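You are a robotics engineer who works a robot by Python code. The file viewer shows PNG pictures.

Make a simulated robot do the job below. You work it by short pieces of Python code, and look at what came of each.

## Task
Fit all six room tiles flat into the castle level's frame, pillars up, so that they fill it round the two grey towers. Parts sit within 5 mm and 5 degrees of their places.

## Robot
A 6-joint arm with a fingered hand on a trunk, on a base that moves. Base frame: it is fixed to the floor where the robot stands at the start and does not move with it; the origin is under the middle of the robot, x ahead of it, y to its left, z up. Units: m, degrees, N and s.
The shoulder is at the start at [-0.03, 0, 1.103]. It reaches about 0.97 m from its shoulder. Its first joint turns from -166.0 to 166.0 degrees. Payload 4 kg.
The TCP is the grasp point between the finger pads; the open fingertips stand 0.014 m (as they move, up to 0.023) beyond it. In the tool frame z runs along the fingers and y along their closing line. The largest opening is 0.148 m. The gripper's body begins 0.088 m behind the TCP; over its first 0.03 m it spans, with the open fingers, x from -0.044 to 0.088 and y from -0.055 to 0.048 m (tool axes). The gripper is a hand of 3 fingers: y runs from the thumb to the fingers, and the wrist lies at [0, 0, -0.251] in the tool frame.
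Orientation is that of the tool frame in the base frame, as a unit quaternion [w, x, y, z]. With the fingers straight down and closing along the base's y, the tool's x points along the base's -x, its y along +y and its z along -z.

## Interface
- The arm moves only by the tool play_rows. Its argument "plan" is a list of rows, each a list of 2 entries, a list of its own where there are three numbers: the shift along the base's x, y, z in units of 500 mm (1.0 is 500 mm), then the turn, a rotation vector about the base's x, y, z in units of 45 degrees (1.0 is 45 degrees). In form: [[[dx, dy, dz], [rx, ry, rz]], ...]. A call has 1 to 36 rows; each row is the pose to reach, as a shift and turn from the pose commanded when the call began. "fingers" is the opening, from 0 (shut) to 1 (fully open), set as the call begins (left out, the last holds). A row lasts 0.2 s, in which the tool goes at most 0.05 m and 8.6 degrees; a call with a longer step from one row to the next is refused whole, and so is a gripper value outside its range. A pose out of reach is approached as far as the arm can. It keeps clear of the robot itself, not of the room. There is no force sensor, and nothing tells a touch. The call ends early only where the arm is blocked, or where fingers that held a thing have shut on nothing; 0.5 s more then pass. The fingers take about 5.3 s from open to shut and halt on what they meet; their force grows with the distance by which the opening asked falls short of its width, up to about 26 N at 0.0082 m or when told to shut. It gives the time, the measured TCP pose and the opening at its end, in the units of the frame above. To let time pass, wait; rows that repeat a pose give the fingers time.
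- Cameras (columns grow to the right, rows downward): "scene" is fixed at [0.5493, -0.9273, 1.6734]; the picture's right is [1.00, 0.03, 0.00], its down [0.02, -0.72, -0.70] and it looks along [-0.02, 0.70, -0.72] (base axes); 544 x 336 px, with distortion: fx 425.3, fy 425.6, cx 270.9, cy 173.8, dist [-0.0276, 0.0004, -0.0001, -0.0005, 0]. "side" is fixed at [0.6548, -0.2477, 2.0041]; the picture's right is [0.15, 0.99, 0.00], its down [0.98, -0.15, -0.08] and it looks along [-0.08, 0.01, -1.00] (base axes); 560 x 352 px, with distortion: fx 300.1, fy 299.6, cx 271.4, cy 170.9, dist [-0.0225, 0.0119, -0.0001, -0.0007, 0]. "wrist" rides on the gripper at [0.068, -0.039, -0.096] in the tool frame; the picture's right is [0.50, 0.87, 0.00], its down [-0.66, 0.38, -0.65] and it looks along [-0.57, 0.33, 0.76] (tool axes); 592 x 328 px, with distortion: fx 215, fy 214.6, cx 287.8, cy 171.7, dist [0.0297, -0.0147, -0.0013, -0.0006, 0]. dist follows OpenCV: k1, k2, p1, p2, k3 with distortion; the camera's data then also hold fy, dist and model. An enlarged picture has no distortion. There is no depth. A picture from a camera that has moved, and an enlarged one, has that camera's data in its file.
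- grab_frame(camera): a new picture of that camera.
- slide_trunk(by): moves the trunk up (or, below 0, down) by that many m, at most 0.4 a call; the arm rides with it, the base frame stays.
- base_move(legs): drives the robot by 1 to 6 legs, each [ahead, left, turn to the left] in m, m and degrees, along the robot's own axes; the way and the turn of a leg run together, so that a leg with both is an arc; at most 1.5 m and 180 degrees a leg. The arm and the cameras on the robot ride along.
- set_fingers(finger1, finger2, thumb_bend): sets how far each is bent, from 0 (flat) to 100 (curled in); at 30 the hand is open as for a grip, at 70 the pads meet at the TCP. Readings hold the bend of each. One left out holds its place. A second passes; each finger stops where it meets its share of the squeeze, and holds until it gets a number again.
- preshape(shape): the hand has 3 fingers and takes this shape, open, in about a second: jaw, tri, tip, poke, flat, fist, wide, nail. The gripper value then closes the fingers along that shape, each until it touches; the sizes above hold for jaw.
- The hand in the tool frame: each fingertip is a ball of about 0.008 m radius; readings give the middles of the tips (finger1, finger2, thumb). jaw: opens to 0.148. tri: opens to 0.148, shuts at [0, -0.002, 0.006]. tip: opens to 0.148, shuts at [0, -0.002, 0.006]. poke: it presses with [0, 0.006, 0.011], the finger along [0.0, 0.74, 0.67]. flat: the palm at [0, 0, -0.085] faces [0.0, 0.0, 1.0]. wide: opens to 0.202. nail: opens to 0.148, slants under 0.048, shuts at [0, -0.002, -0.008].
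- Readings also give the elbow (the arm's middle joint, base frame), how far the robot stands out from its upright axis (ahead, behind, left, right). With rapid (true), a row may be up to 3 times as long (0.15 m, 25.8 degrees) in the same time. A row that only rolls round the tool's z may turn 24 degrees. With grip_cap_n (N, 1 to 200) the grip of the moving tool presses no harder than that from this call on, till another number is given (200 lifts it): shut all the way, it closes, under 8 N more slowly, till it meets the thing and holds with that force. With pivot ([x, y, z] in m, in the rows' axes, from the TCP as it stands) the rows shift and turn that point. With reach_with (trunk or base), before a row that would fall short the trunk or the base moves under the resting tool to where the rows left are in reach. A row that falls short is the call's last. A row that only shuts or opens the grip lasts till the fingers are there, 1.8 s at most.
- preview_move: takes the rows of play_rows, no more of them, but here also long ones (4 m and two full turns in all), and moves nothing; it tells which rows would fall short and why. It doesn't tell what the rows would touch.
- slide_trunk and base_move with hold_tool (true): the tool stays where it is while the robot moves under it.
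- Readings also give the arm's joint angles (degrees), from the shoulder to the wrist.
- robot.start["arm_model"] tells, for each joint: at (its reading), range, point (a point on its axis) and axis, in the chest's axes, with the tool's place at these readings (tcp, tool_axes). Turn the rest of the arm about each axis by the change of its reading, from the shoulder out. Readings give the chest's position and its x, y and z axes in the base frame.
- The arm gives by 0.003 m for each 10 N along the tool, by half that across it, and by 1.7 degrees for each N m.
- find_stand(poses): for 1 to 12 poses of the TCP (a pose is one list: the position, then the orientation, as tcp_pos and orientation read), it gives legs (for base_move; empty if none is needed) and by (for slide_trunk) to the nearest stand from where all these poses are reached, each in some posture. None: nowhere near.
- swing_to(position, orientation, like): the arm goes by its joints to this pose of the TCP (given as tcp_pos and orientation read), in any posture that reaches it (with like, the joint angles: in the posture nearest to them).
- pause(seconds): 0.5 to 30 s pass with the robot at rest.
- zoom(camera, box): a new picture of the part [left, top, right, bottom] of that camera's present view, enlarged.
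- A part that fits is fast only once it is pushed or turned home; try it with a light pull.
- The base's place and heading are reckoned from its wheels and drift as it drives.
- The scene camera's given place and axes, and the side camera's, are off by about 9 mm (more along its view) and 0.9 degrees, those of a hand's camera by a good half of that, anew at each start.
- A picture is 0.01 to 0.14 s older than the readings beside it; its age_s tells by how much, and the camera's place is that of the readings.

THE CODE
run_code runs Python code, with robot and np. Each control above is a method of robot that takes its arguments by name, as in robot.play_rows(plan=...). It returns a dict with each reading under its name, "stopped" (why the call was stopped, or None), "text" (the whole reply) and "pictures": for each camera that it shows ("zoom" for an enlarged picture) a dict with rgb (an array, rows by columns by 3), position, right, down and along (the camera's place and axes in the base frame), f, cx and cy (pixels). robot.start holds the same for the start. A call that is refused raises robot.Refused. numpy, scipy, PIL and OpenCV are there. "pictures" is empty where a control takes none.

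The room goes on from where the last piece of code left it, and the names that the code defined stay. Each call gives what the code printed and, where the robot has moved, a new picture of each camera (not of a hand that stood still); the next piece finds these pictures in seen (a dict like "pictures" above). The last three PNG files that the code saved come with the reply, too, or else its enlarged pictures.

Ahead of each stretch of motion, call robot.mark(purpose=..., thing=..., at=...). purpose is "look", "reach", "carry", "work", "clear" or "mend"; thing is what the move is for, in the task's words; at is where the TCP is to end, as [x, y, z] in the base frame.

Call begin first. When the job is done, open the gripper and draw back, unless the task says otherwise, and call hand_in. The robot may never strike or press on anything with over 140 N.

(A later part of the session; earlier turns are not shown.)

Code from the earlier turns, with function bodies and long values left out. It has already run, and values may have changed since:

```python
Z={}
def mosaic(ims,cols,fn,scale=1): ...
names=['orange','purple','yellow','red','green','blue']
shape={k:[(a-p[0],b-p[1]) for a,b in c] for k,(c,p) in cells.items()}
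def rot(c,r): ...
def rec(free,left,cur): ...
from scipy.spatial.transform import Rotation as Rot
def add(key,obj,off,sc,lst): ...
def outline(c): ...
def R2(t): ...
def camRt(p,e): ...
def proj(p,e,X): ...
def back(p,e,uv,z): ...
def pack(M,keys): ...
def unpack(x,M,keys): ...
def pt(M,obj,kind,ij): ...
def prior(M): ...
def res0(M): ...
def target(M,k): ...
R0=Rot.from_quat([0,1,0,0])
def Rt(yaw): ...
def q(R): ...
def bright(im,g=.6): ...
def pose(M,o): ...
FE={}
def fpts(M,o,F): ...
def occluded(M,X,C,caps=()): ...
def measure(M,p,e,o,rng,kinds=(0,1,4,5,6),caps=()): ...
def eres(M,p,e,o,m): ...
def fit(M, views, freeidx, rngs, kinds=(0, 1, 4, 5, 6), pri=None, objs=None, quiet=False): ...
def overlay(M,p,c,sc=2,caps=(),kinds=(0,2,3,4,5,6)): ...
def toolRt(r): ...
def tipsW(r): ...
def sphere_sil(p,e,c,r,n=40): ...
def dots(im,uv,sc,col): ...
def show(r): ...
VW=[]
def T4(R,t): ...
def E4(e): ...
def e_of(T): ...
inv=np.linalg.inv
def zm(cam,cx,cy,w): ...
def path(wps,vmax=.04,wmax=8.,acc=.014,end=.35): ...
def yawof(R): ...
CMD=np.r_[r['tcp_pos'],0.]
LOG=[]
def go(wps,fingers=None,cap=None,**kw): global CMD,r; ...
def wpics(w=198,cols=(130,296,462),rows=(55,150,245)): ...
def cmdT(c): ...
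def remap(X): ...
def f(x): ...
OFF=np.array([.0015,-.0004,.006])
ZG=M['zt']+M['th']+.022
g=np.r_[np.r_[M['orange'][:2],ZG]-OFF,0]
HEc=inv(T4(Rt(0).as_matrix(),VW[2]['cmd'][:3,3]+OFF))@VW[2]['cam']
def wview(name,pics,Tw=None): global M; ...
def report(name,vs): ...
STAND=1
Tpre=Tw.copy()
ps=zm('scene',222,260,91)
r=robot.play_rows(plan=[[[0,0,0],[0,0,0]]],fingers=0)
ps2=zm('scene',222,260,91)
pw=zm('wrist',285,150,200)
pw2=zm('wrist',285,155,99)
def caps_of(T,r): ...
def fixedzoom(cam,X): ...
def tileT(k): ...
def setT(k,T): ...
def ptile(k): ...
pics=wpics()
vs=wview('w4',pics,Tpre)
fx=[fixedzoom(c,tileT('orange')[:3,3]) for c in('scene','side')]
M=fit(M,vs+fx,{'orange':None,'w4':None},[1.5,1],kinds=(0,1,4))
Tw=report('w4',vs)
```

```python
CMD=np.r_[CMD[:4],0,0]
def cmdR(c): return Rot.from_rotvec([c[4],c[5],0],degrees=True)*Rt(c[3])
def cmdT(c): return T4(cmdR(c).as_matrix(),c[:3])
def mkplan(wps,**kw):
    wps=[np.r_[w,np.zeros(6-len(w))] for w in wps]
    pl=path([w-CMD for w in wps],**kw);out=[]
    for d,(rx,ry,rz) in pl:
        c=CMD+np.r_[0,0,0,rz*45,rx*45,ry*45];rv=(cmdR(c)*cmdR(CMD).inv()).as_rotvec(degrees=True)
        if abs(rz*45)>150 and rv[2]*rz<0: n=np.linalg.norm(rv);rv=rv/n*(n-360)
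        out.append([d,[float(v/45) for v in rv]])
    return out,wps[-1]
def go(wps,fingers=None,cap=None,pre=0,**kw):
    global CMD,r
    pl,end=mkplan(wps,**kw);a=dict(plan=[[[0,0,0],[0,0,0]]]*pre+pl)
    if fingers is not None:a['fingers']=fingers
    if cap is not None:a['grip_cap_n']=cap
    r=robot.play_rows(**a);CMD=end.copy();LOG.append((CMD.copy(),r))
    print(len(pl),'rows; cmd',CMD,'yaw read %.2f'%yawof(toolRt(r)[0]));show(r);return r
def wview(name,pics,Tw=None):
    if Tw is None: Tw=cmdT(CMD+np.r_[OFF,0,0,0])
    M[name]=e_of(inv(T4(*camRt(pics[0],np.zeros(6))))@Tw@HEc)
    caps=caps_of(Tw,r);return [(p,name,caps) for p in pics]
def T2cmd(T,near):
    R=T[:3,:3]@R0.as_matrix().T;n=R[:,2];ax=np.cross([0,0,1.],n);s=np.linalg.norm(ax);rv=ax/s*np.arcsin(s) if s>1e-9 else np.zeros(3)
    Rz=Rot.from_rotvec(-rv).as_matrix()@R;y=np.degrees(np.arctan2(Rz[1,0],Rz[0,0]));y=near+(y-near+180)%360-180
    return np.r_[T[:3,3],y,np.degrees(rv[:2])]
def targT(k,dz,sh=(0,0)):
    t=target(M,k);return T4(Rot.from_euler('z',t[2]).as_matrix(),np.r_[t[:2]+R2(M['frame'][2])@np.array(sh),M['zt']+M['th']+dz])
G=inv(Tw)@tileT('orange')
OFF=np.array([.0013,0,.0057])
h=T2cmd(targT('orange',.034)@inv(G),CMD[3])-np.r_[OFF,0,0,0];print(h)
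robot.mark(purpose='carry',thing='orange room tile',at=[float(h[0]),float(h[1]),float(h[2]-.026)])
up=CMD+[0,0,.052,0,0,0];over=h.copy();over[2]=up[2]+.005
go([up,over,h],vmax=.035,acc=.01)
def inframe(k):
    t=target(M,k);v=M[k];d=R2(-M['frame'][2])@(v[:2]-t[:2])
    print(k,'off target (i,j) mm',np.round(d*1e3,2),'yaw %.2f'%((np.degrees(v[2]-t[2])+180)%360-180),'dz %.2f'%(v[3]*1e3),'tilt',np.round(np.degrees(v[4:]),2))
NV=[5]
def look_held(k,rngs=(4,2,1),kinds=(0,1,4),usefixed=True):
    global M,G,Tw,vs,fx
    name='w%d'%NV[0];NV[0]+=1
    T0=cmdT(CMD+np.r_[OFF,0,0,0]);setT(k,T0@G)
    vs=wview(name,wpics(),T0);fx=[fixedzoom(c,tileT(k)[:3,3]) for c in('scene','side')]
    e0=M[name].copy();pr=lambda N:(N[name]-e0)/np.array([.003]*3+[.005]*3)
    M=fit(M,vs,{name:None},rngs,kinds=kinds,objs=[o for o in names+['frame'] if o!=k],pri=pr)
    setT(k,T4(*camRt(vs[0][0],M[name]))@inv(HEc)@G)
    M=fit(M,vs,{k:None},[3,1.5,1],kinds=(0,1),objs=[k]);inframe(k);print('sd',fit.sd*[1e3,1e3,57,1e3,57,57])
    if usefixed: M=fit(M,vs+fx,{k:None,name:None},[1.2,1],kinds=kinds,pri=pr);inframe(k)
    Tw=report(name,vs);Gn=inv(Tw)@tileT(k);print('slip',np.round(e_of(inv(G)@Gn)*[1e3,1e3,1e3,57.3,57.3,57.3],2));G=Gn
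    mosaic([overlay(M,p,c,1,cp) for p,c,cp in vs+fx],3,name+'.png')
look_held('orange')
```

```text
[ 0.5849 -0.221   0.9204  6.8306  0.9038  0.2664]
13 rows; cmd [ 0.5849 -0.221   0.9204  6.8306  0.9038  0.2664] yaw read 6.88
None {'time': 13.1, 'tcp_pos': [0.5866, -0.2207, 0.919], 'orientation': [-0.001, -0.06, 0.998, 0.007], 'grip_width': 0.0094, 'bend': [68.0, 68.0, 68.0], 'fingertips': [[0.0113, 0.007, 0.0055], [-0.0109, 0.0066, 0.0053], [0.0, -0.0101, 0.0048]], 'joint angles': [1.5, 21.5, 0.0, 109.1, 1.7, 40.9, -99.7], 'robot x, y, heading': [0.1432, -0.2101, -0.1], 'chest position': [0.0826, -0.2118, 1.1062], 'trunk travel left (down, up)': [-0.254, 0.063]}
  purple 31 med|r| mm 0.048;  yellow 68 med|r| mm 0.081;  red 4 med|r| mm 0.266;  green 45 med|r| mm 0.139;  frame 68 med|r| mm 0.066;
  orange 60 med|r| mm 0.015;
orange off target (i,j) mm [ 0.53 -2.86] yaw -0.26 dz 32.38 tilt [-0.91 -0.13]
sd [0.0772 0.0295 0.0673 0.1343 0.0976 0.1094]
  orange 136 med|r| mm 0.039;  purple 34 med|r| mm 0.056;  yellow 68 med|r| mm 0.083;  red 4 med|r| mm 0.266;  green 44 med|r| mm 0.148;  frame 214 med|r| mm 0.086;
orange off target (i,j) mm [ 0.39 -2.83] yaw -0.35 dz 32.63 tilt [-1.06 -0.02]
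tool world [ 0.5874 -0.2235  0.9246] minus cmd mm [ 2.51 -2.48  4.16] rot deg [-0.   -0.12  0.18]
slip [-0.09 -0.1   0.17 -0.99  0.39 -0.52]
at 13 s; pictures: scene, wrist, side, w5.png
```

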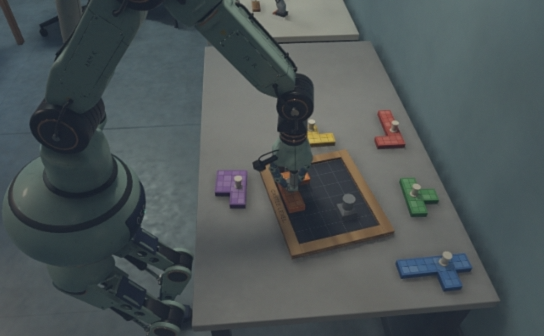

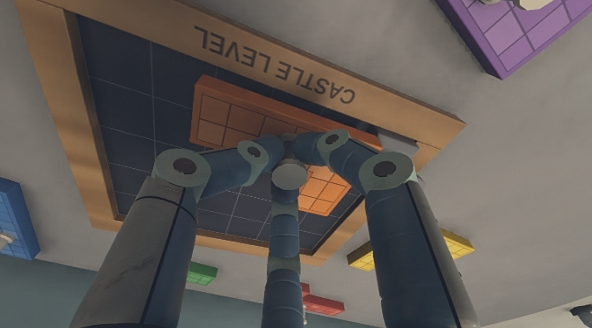

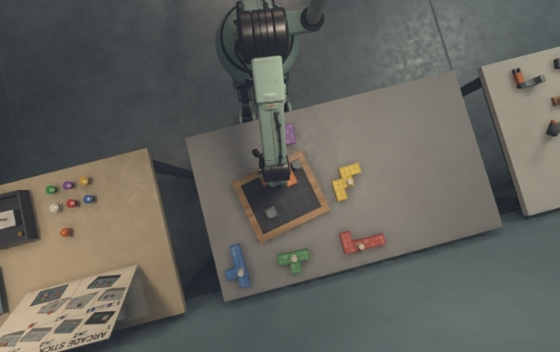

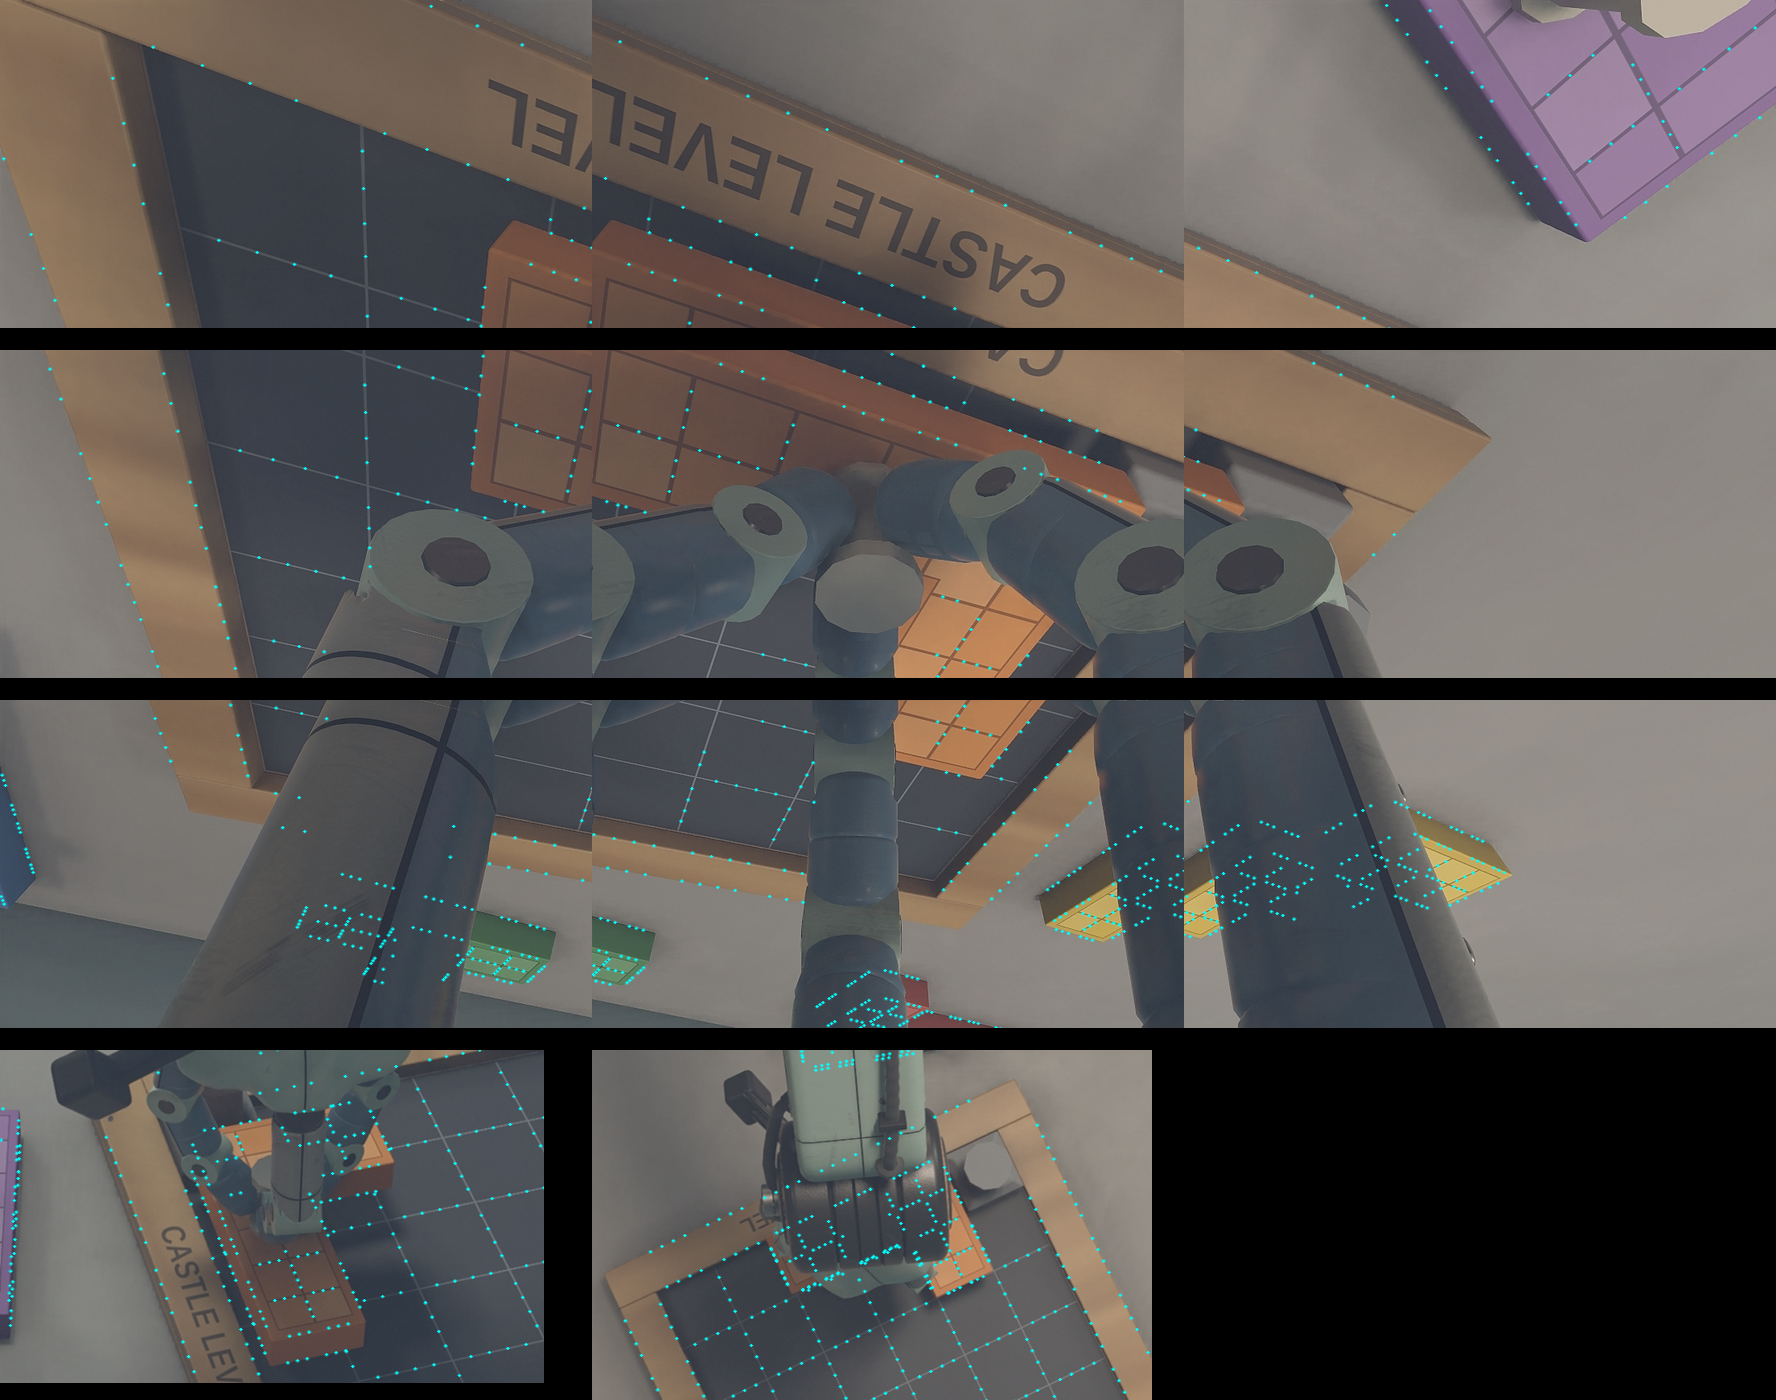

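```python
def aim(k,dz,sh=(0,0)):
    """commanded pose that brings the held tile to its place at height dz"""
    a=T2cmd(targT(k,dz,sh)@inv(G),CMD[3]);b=T2cmd(Tw,CMD[3]);return CMD+(a-b)
OFF=Tw[:3,3]-CMD[:3]
go([aim('orange',.028,(.0002,-.0002)),aim('orange',.020,(.0002,-.0002))],vmax=.008,acc=.006)
look_held('orange',rngs=(2.5,1))
```

```text
4 rows; cmd [ 0.5839 -0.2189  0.9078  7.1783  1.9613  0.3026] yaw read 7.11
None {'time': 14.2, 'tcp_pos': [0.5856, -0.2194, 0.9072], 'orientation': [-0.002, -0.062, 0.998, 0.017], 'grip_width': 0.0093, 'bend': [68.0, 68.0, 68.0], 'fingertips': [[0.0113, 0.007, 0.0055], [-0.0109, 0.0065, 0.0049], [0.0, -0.0101, 0.0048]], 'joint angles': [1.9, 22.6, 0.0, 109.7, 3.3, 39.4, -101.7], 'robot x, y, heading': [0.1432, -0.2101, -0.1], 'chest position': [0.0827, -0.2118, 1.1062], 'trunk travel left (down, up)': [-0.254, 0.063]}
  purple 28 med|r| mm 0.045;  yellow 66 med|r| mm 0.079;  green 31 med|r| mm 0.120;  frame 72 med|r| mm 0.057;
  orange 61 med|r| mm 0.017;
orange off target (i,j) mm [-0.22 -0.48] yaw 0.05 dz 21.20 tilt [-0.01 -0.01]
sd [0.0796 0.03   0.0688 0.1393 0.1003 0.1158]
  orange 148 med|r| mm 0.033;  purple 31 med|r| mm 0.051;  yellow 66 med|r| mm 0.082;  green 31 med|r| mm 0.112;  frame 222 med|r| mm 0.095;
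orange off target (i,j) mm [-0.66 -0.77] yaw 0.06 dz 21.88 tilt [-0.11  0.32]
tool world [ 0.586  -0.2219  0.9134] minus cmd mm [ 2.08 -2.94  5.6 ] rot deg [-0.09 -0.02  0.13]
slip [-0.28 -0.23  0.44  0.04  0.22  0.11]
at 14 s; pictures: scene, wrist, side, w6.png
```

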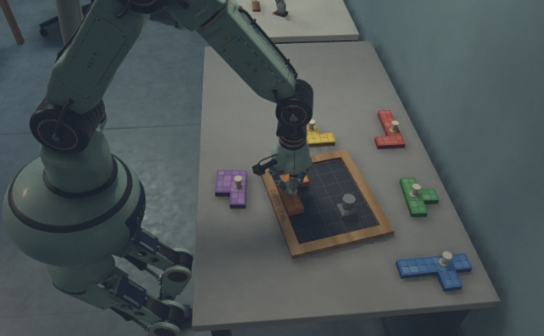

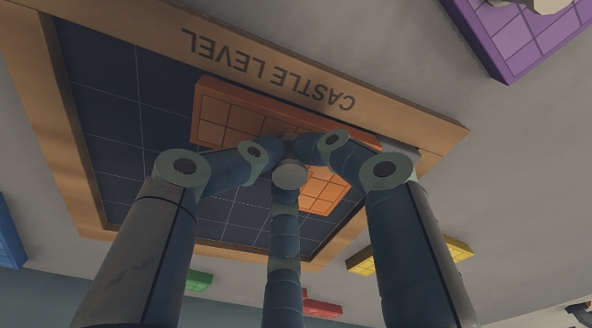

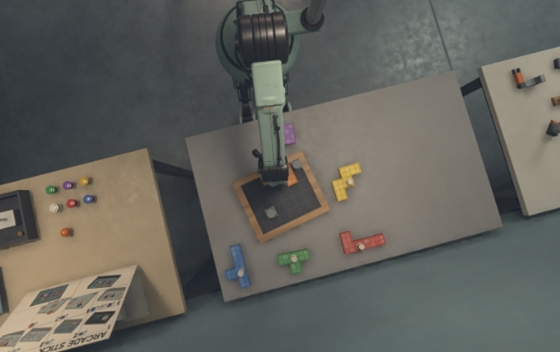

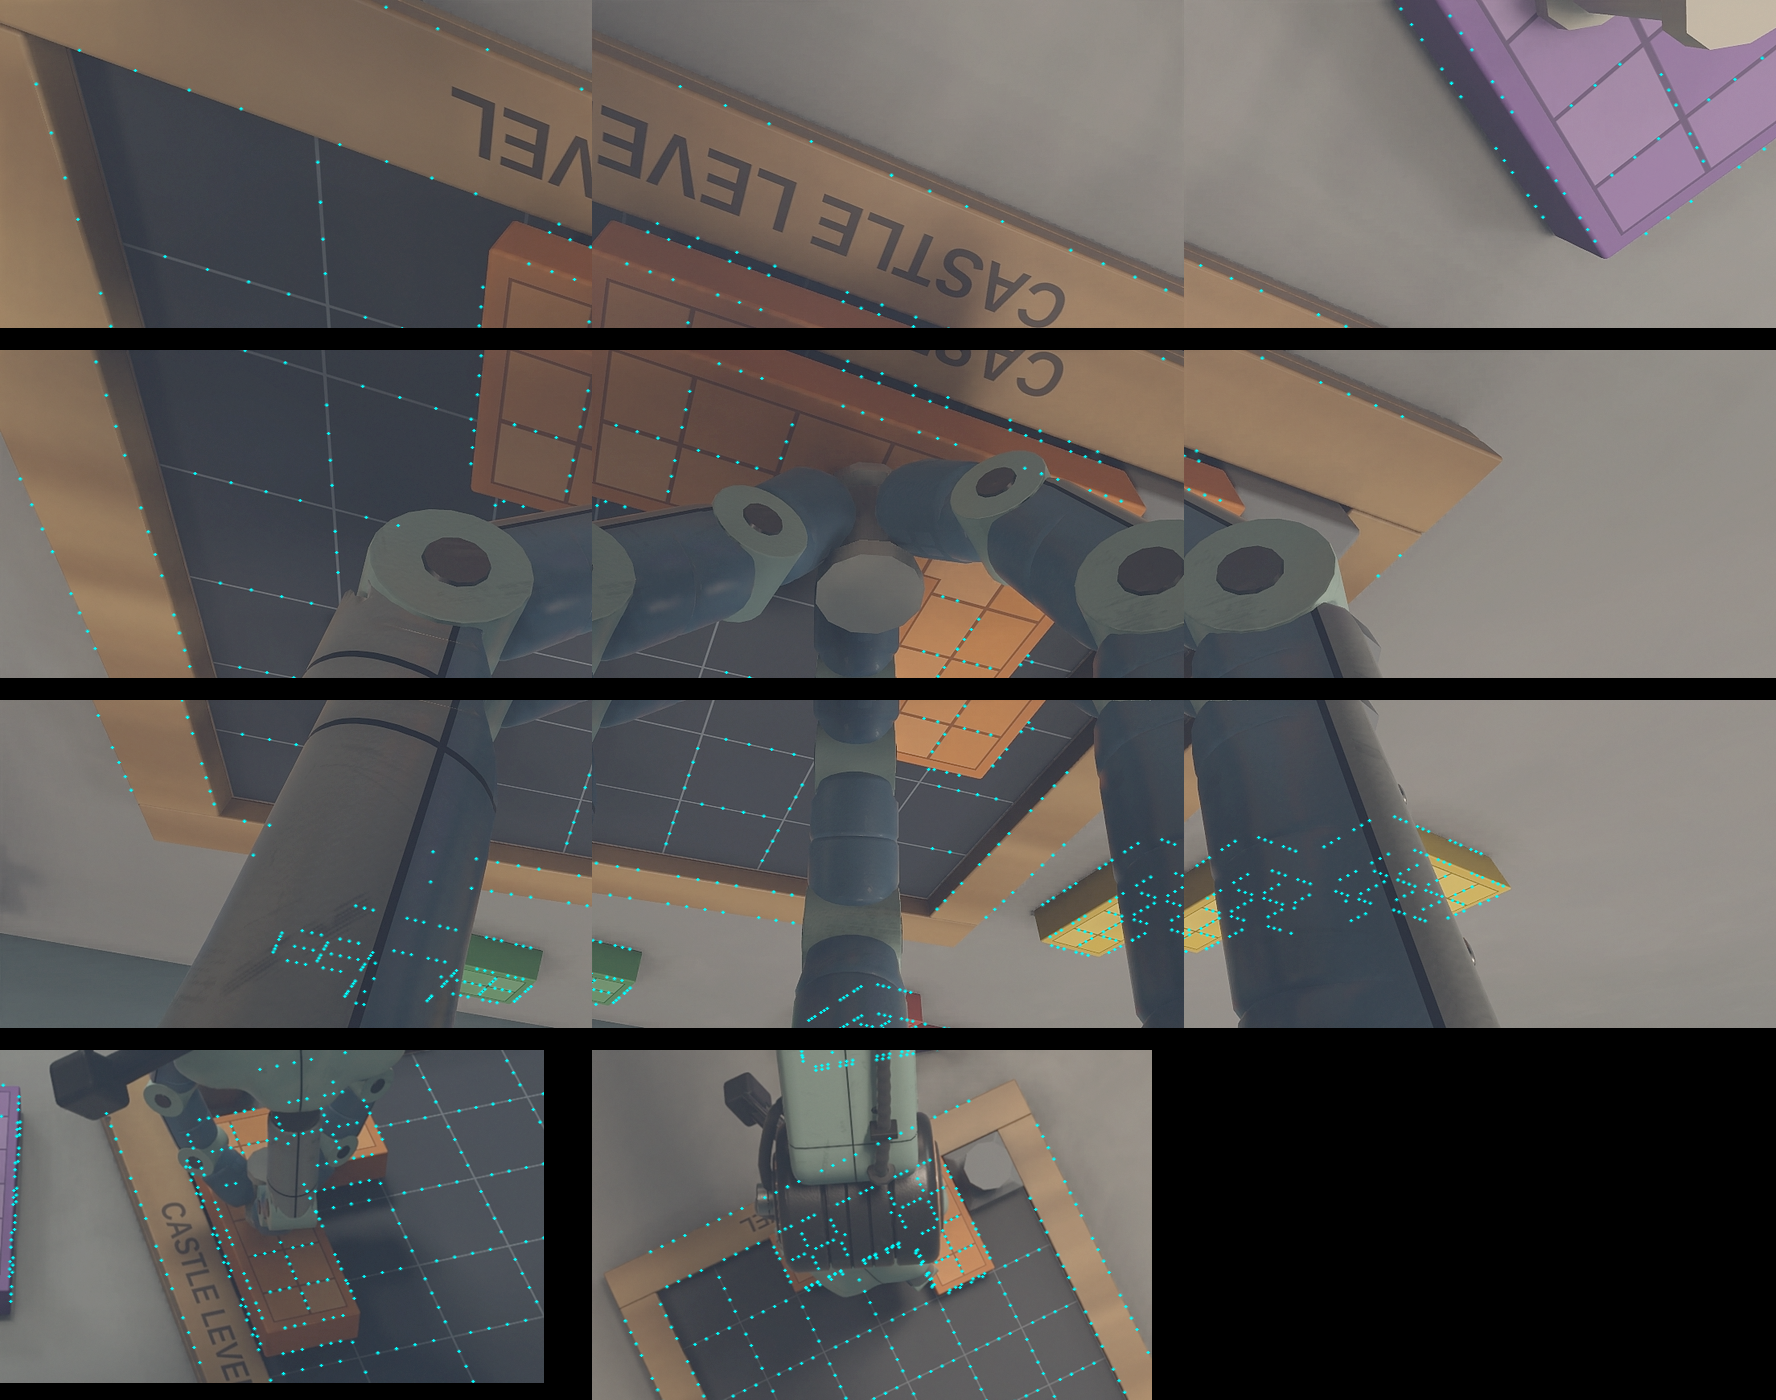

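```python
NF=[0]
def fixedzoom(cam,X):
    u=proj(robot.start['pictures'][cam],M[cam],X)[0];key='f%d'%NF[0];NF[0]+=1;M[key]=M[cam].copy()
    return (zm(cam,u[0],u[1],94 if cam=='side' else 91),key,())
def look_held(k,rngs=(4,2,1),kinds=(0,1,4),img=False):
    global M,G,Tw,vs,fx,OFF
    name='w%d'%NV[0];NV[0]+=1
    T0=cmdT(CMD+np.r_[OFF,0,0,0]);setT(k,T0@G)
    vs=wview(name,wpics(),T0);fx=[fixedzoom(c,tileT(k)[:3,3]) for c in('scene','side')]
    e0=M[name].copy();pr=lambda N:(N[name]-e0)/np.array([.003]*3+[.005]*3)
    M=fit(M,vs,{name:None},rngs,kinds=kinds,objs=[o for o in names+['frame'] if o!=k],pri=pr);print('cam sd',np.round(fit.sd*[1e3,1e3,1e3,57,57,57],2))
    setT(k,T4(*camRt(vs[0][0],M[name]))@inv(HEc)@G)
    M=fit(M,vs,{k:None},[4,2,1],kinds=(0,1),objs=[k]);inframe(k);print('sd',np.round(fit.sd*[1e3,1e3,57,1e3,57,57],2))
    Tw=report(name,vs);Gn=inv(Tw)@tileT(k);print('slip',np.round(e_of(inv(G)@Gn)*[1e3,1e3,1e3,57.3,57.3,57.3],2));G=Gn;OFF=Tw[:3,3]-CMD[:3]
    keep=M
    for v,cam in zip(fx,('scene','side')):
        try:
            key=v[1];M=fit(keep,[v],{k:(0,1,2),key:(3,4)},[1.5,1],kinds=kinds,pri=lambda N:(N[key][3:5]-N[cam][3:5])/.0004,quiet=True);print('  check',cam,sum(len(m[3]) for m in fit.ms if m[2]==k),end=' ');inframe(k)
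        except Exception as ex: print(cam,ex)
    M=keep
    if img: mosaic([overlay(M,p,c,1,cp) for p,c,cp in vs+fx],3,name+'.png')
look_held('orange',rngs=(2.5,1))
go([aim('orange',.0185),aim('orange',.0083)],vmax=.005,acc=.005)
look_held('orange',rngs=(2.5,1),img=True)
```

```text
purple 28 med|r| mm 0.047;  yellow 66 med|r| mm 0.079;  green 32 med|r| mm 0.120;  frame 72 med|r| mm 0.058;
cam sd [0.05 0.03 0.02 0.01 0.01 0.  ]
  orange 62 med|r| mm 0.017;
orange off target (i,j) mm [-0.22 -0.48] yaw 0.05 dz 21.21 tilt [-0.01 -0.01]
sd [0.08 0.03 0.07 0.14 0.1  0.11]
tool world [ 0.586  -0.2219  0.9134] minus cmd mm [ 2.09 -2.93  5.6 ] rot deg [-0.09 -0.01  0.13]
slip [ 0.43  0.29 -0.67  0.   -0.35 -0.01]
  check scene 49 orange off target (i,j) mm [-0.54 -0.07] yaw 0.01 dz 21.21 tilt [-0.01 -0.01]
  check side 39 orange off target (i,j) mm [-0.71 -0.7 ] yaw 0.04 dz 21.21 tilt [-0.01 -0.01]
4 rows; cmd [ 0.584  -0.2184  0.8949  7.1281  1.97    0.3107] yaw read 7.11
None {'time': 15.3, 'tcp_pos': [0.5843, -0.2187, 0.8957], 'orientation': [-0.002, -0.062, 0.998, 0.017], 'grip_width': 0.0093, 'bend': [68.0, 68.0, 68.0], 'fingertips': [[0.012, 0.0074, 0.0048], [-0.0109, 0.0065, 0.0049], [0.0, -0.0101, 0.0048]], 'joint angles': [1.8, 24.0, 0.0, 110.0, 3.4, 37.8, -101.7], 'robot x, y, heading': [0.1432, -0.2101, -0.1], 'chest position': [0.0827, -0.2118, 1.1062], 'trunk travel left (down, up)': [-0.254, 0.063]}
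  purple 24 med|r| mm 0.052;  yellow 69 med|r| mm 0.078;  green 16 med|r| mm 0.103;  frame 82 med|r| mm 0.057;
cam sd [0.06 0.03 0.02 0.01 0.01 0.01]
  orange 64 med|r| mm 0.018;
orange off target (i,j) mm [-0.18  0.32] yaw 0.02 dz 8.60 tilt [-0.01 -0.05]
sd [0.08 0.03 0.07 0.13 0.1  0.11]
tool world [ 0.5858 -0.2211  0.9008] minus cmd mm [ 1.81 -2.68  5.89] rot deg [-0.1  -0.02  0.18]
slip [ 0.01 -0.    0.01 -0.02 -0.05 -0.03]
  check scene 50 orange off target (i,j) mm [-0.43  0.81] yaw -0.04 dz 8.60 tilt [-0.01 -0.05]
  check side 39 orange off target (i,j) mm [-0.68  0.13] yaw 0.01 dz 8.60 tilt [-0.01 -0.05]
at 15 s; pictures: scene, wrist, side, w8.png
```

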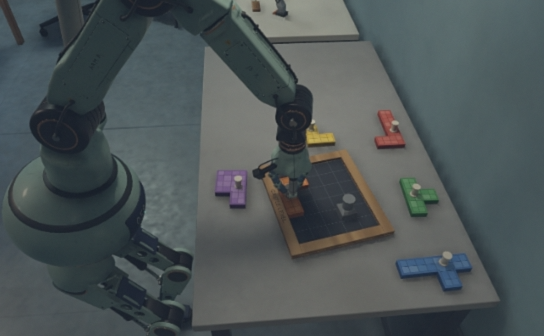

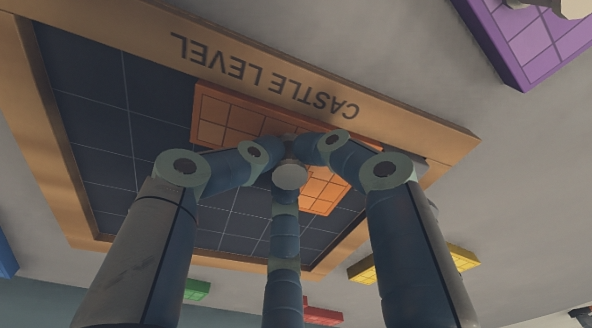

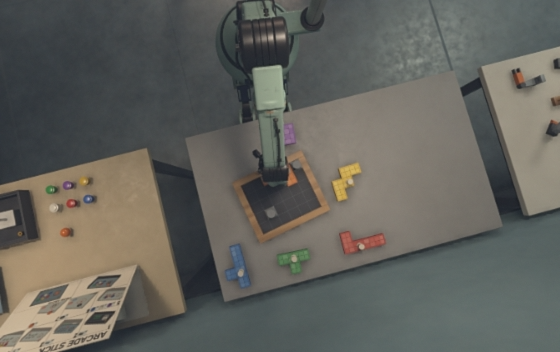

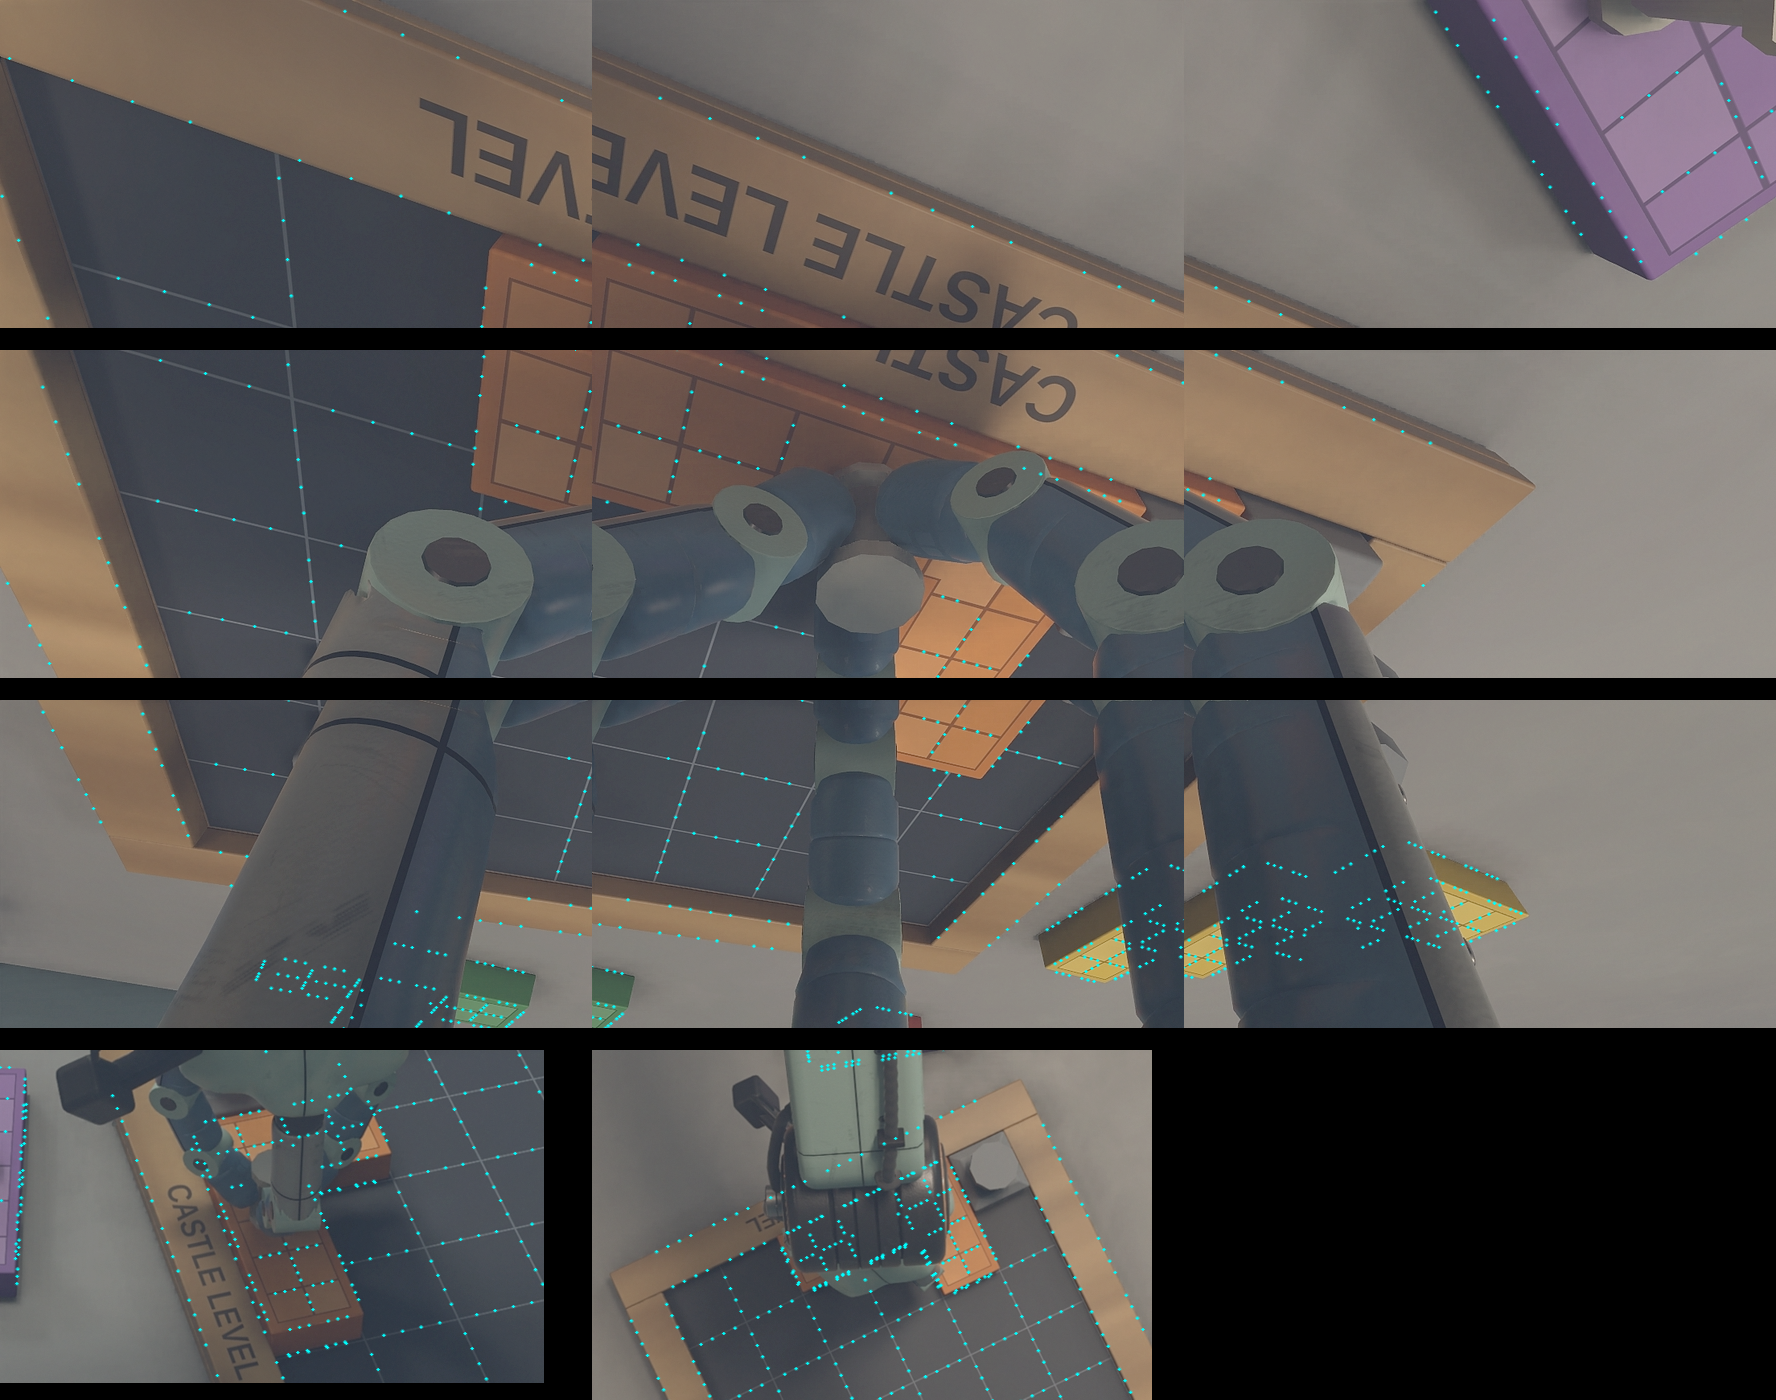

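```python
def release(k,op=.25):
    global r
    robot.mark(purpose='clear',thing=k+' room tile',at=[float(CMD[0]),float(CMD[1]),float(CMD[2]+.045)])
    r=robot.play_rows(plan=[[[0,0,0],[0,0,0]]],fingers=op);show(r)
def look_free(refit=(),rngs=(4,2,1),img=False):
    global M,Tw,vs,OFF
    name='w%d'%NV[0];NV[0]+=1
    vs=wview(name,wpics());e0=M[name].copy();pr=lambda N:(N[name]-e0)/np.array([.003]*3+[.005]*3)
    M=fit(M,vs,{name:None},rngs,kinds=(0,1,4),pri=pr,objs=[o for o in names+['frame'] if o not in refit]);print('cam sd',np.round(fit.sd*[1e3,1e3,1e3,57,57,57],2))
    Tw=report(name,vs);OFF=Tw[:3,3]-CMD[:3]
    if img: mosaic([overlay(M,p,c,1,cp) for p,c,cp in vs],3,name+'.png')
def check_placed(ks,img=None,free=(0,1,2,3)):
    global M
    fxs=[(fixedzoom(c,tileT(k)[:3,3]),c) for k in ks for c in('scene','side')]
    fr={k:free for k in ks};fr.update({v[1]:(3,4) for v,c in fxs})
    for k in ks:M[k][4:]=0
    z0={k:M[k][3] for k in ks}
    M=fit(M,[v for v,c in fxs],fr,[2.5,1.2,1],kinds=(0,1,4,5,6),pri=lambda N:np.r_[np.concatenate([(N[v[1]][3:5]-N[c][3:5])/.0004 for v,c in fxs]),[(N[k][3]-z0[k])/.002 for k in ks]])
    for k in ks:inframe(k)
    print('picture shifts (mrad)',[np.round((M[v[1]][3:5]-M[c][3:5])*1e3,2) for v,c in fxs])
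    if img:mosaic([overlay(M,v[0],v[1],1) for v,c in fxs],2,img)
release('orange')
g=np.r_[np.r_[M['purple'][:2],ZG]-[.0018,-.002,.0057],CMD[3],0,0]
robot.mark(purpose='reach',thing='purple room tile',at=[float(v) for v in g[:3]])
up=CMD+[0,0,.055,0,0,0];over=g.copy();over[2]=up[2]
go([up,over,g+[0,0,.035,0,0,0]],vmax=.035,acc=.012)
look_free(refit=['orange']);check_placed(['orange'],'p.png')
```

```text
None {'time': 16.5, 'tcp_pos': [0.5843, -0.2187, 0.8953], 'orientation': [-0.002, -0.062, 0.998, 0.017], 'grip_width': 0.0378, 'bend': [60.0, 60.0, 60.0], 'fingertips': [[0.0239, 0.0139, 0.0057], [-0.0237, 0.0142, 0.0061], [-0.0005, -0.027, 0.0061]], 'joint angles': [1.8, 24.0, 0.0, 110.0, 3.5, 37.7, -101.8], 'robot x, y, heading': [0.1432, -0.2101, -0.1], 'chest position': [0.0827, -0.2118, 1.1062], 'trunk travel left (down, up)': [-0.254, 0.063]}
9 rows; cmd [ 0.4574 -0.1841  0.9234  7.1281  0.      0.    ] yaw read 7.11
None {'time': 18.6, 'tcp_pos': [0.4568, -0.1854, 0.922], 'orientation': [0.001, -0.062, 0.998, 0.002], 'grip_width': 0.0372, 'bend': [60.0, 60.0, 60.0], 'fingertips': [[0.0228, 0.0141, 0.0057], [-0.0235, 0.013, 0.0064], [-0.0005, -0.027, 0.0061]], 'joint angles': [-4.6, 7.2, 0.0, 133.7, -0.9, 30.2, -91.8], 'robot x, y, heading': [0.1432, -0.2101, -0.1], 'chest position': [0.0826, -0.2118, 1.1062], 'trunk travel left (down, up)': [-0.254, 0.063]}
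  purple 148 med|r| mm 0.030;  yellow 119 med|r| mm 0.041;  frame 88 med|r| mm 0.055;
cam sd [0.03 0.04 0.03 0.01 0.01 0.01]
tool world [ 0.4599 -0.1864  0.9286] minus cmd mm [ 2.56 -2.32  5.18] rot deg [ 0.28 -0.09  0.07]
  orange 228 med|r| mm 0.049;  purple 12 med|r| mm 0.050;  frame 263 med|r| mm 0.122;
orange off target (i,j) mm [-0.62 -0.09] yaw -0.01 dz 9.24 tilt [0. 0.]
picture shifts (mrad) [array([ 0.12, -0.03]), array([-0.15,  0.03])]
at 19 s; pictures: scene, wrist, side, p.png
```

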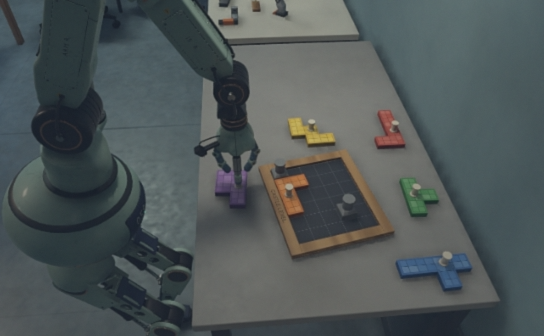

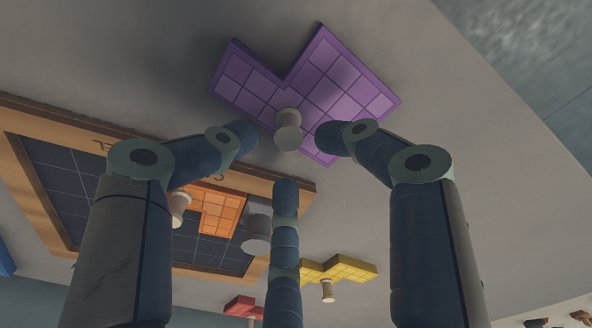

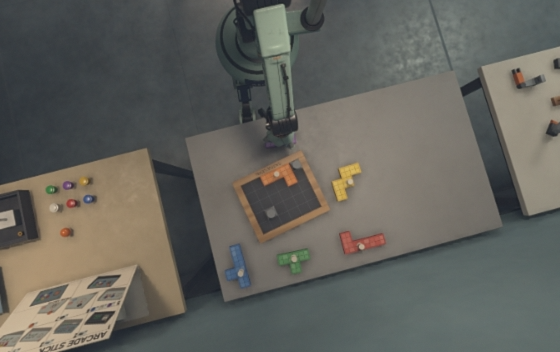

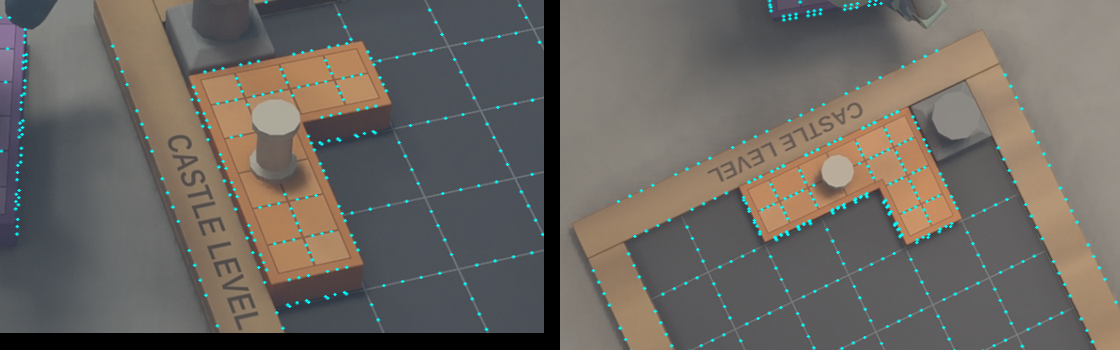

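```python
keep=M;M=fit(M,vs,{'orange':(0,1,2,3)},[1.5,1],kinds=(0,1),objs=['orange']);inframe('orange')
M['orange'][3]=.0088;M=fit(M,vs,{'orange':(0,1,2)},[1.5,1],kinds=(0,1),objs=['orange']);inframe('orange');M=keep
M['orange'][3]=.0089
def grasp(k):
    global r,G,Tw
    c=Tw[:3,:3]@np.array([.0003,.0003,0])     # grip centre in the tool
    want=np.r_[M[k][:2]-c[:2],ZG-.0005];b=T2cmd(Tw,CMD[3])
    g=CMD+np.r_[want-b[:3],0,-b[4:]*.5]
    robot.mark(purpose='reach',thing=k+' room tile',at=[float(v) for v in g[:3]])
    go([g],vmax=.02,acc=.01)
    r=robot.play_rows(plan=[[[0,0,0],[0,0,0]]],fingers=0);show(r)
    T=tileT(k);T[2,3]+=.001;G=inv(cmdT(CMD+np.r_[OFF,0,0,0]))@T
    look_held(k);print(G)
grasp('purple')
```

```text
orange 139 med|r| mm 0.020;
orange off target (i,j) mm [-0.08 -0.17] yaw -0.04 dz 8.70 tilt [0. 0.]
  orange 139 med|r| mm 0.024;
orange off target (i,j) mm [-0.22 -0.16] yaw -0.04 dz 8.80 tilt [0. 0.]
4 rows; cmd [ 0.457  -0.184   0.8884  7.1281 -0.1407  0.0451] yaw read 7.11
None {'time': 19.7, 'tcp_pos': [0.4565, -0.1844, 0.8872], 'orientation': [0.001, -0.062, 0.998, -0.002], 'grip_width': 0.0372, 'bend': [60.0, 60.0, 60.0], 'fingertips': [[0.0228, 0.0141, 0.0057], [-0.0235, 0.013, 0.0064], [-0.0005, -0.027, 0.0061]], 'joint angles': [-5.0, 12.4, 0.0, 134.8, -2.4, 24.1, -90.0], 'robot x, y, heading': [0.1432, -0.2101, -0.1], 'chest position': [0.0828, -0.2118, 1.1062], 'trunk travel left (down, up)': [-0.254, 0.063]}
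None {'time': 21.3, 'tcp_pos': [0.4565, -0.1844, 0.8873], 'orientation': [0.002, -0.062, 0.998, -0.002], 'grip_width': 0.0116, 'bend': [68.0, 68.0, 67.0], 'fingertips': [[0.0105, 0.0061, 0.0054], [-0.0113, 0.0063, 0.0054], [0.0005, -0.0122, 0.0047]], 'joint angles': [-5.0, 12.4, 0.0, 134.9, -2.4, 24.0, -90.0], 'robot x, y, heading': [0.1432, -0.2101, -0.1], 'chest position': [0.0827, -0.2118, 1.1062], 'trunk travel left (down, up)': [-0.254, 0.063]}
  orange 67 med|r| mm 0.048;  yellow 21 med|r| mm 0.057;  frame 80 med|r| mm 0.088;
cam sd [0.09 0.07 0.08 0.01 0.02 0.01]
  purple 132 med|r| mm 0.028;
purple off target (i,j) mm [-192.88   67.72] yaw 74.38 dz 1.00 tilt [-1.1  -0.29]
sd [0.02 0.02 0.03 0.04 0.05 0.08]
tool world [ 0.4587 -0.1861  0.8933] minus cmd mm [ 1.77 -2.11  4.9 ] rot deg [-0.05 -0.2   0.05]
slip [-0.33 -1.55  0.28 -1.06 -0.07  0.07]
  check scene 91 purple off target (i,j) mm [-192.8    67.71] yaw 74.31 dz 1.00 tilt [-1.1  -0.29]
  check side 21 purple off target (i,j) mm [-192.69   67.6 ] yaw 74.40 dz 1.00 tilt [-1.1  -0.29]
[[-0.9942 -0.1073  0.0003  0.0008]
 [-0.1072  0.9941  0.0161 -0.0012]
 [-0.0021  0.016  -0.9999  0.0202]
 [ 0.      0.      0.      1.    ]]
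at 21 s; pictures: scene, wrist, side, 181_zoom.png, 182_zoom.png, 183_zoom.png
```

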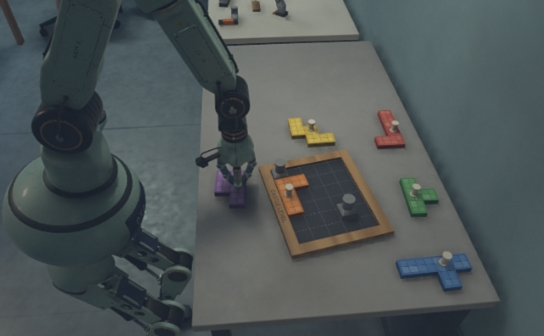

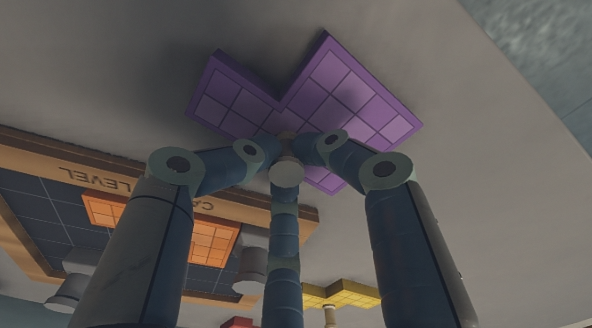

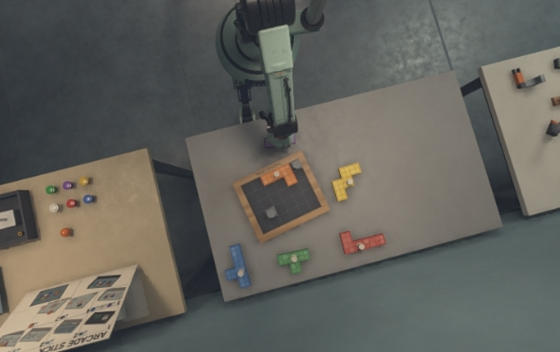

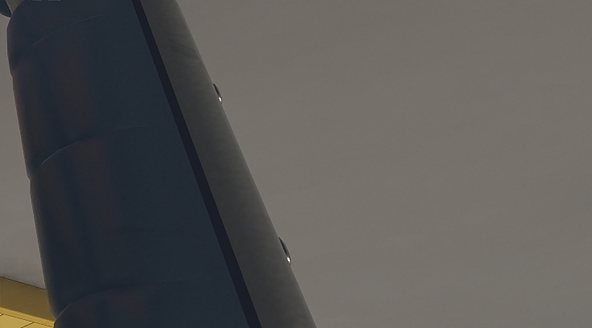

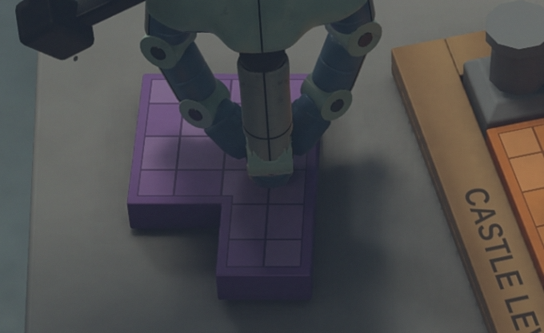

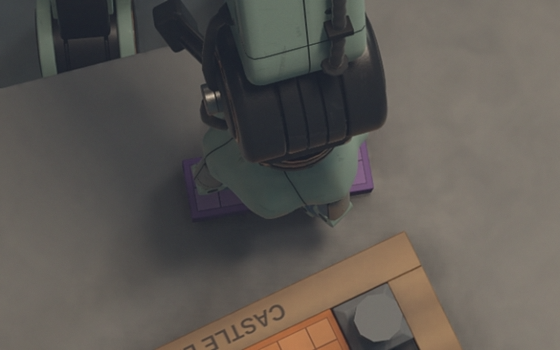

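```python
TOW=[M['frame'][:2]+R2(M['frame'][2])@((np.array(o)+.5)*.04) for o in((0,5),(3,1))]
print('tower h',min(np.arange(.03,.08,.0005),key=lambda h:np.linalg.norm(back(Z['scene','f3'],M['scene'],(218,40),M['zt']+h)[:2]-TOW[1])))
def clearance(k,wps,**kw):
    pl,_=mkplan(wps,**kw);loc=np.array([[(a+u)*.04,(b+v)*.04,-M['th']] for a,b in shape[k] for u in np.linspace(-.48,.48,7) for v in np.linspace(-.48,.48,7)])
    out=[]
    for d,rv in pl:
        T=T4((Rot.from_rotvec(np.array(rv)*45,degrees=True)*cmdR(CMD)).as_matrix(),CMD[:3]+OFF+np.array(d)*.5)@G;X=loc@T[:3,:3].T+T[:3,3];m=9
        for c,rad,top in[(t,.016,M['zt']+.058) for t in TOW]+[(M[o][:2],.011,M['zt']+M[o][3]+.046) for o in names if o!=k]:
            m=min(m,np.hypot(np.maximum(np.linalg.norm(X[:,:2]-c,axis=1)-rad,0),np.maximum(X[:,2]-top,0)).min())
        out.append(round(m*1e3))
    return out
def carry(k,turn,off,dz=.031,high=.082,run=True):
    h=T2cmd(targT(k,dz)@inv(G),CMD[3]+turn)-np.r_[off,0,0,0]
    up=CMD+[0,0,high,0,0,0];over=h.copy();over[2]=up[2]
    cl=clearance(k,[up,over,h],vmax=.035,acc=.01);print(h,'clear mm',cl);assert min(cl)>=4
    if not run: print(robot.preview_move(plan=mkplan([up,over,h],vmax=.035,acc=.01)[0])['text']);return
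    robot.mark(purpose='carry',thing=k+' room tile',at=[float(h[0]),float(h[1]),float(h[2]-dz+.0085)])
    go([up,over,h],vmax=.035,acc=.01)
carry('purple',-74,np.array([.002,-.0025,.0045]))
OFF=np.array([.002,-.0025,.0045]);look_held('purple',img=True)
```

```text
tower h 0.06250000000000003
[  0.6614  -0.195    0.9188 -67.2069   0.3759  -0.8446] clear mm [70, 70, 70, 61, 38, 24, 24, 24, 24, 25, 25, 28, 18, 10, 10, 10]
16 rows; cmd [  0.6614  -0.195    0.9188 -67.2069   0.3759  -0.8446] yaw read -67.06
None {'time': 24.9, 'tcp_pos': [0.6626, -0.1967, 0.9177], 'orientation': [0.005, 0.552, 0.833, 0.007], 'grip_width': 0.0116, 'bend': [68.0, 68.0, 67.0], 'fingertips': [[0.0105, 0.0061, 0.0054], [-0.0101, 0.0059, 0.005], [0.0005, -0.0122, 0.0047]], 'joint angles': [-1.6, 30.0, 0.0, 93.2, 0.1, 47.3, -21.4], 'robot x, y, heading': [0.1432, -0.2101, -0.1], 'chest position': [0.0827, -0.2118, 1.1062], 'trunk travel left (down, up)': [-0.254, 0.063]}
  orange 78 med|r| mm 0.047;  green 37 med|r| mm 0.047;  blue 63 med|r| mm 0.077;  frame 45 med|r| mm 0.036;
cam sd [0.05 0.04 0.03 0.01 0.01 0.01]
  purple 134 med|r| mm 0.029;
purple off target (i,j) mm [-0.13 -3.16] yaw 1.42 dz 31.65 tilt [-0.67  0.32]
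sd [0.02 0.02 0.02 0.04 0.06 0.05]
tool world [ 0.6643 -0.2006  0.924 ] minus cmd mm [ 2.85 -5.56  5.13] rot deg [-0.04 -0.03  0.12]
slip [-0.03 -0.07  0.02 -0.52 -0.49  1.3 ]
  check scene 83 purple off target (i,j) mm [-0.19 -2.7 ] yaw 1.47 dz 31.65 tilt [-0.67  0.32]
  check side 7 purple off target (i,j) mm [-0.42 -2.97] yaw 1.36 dz 31.65 tilt [-0.67  0.32]
at 25 s; pictures: scene, wrist, side, w11.png
```

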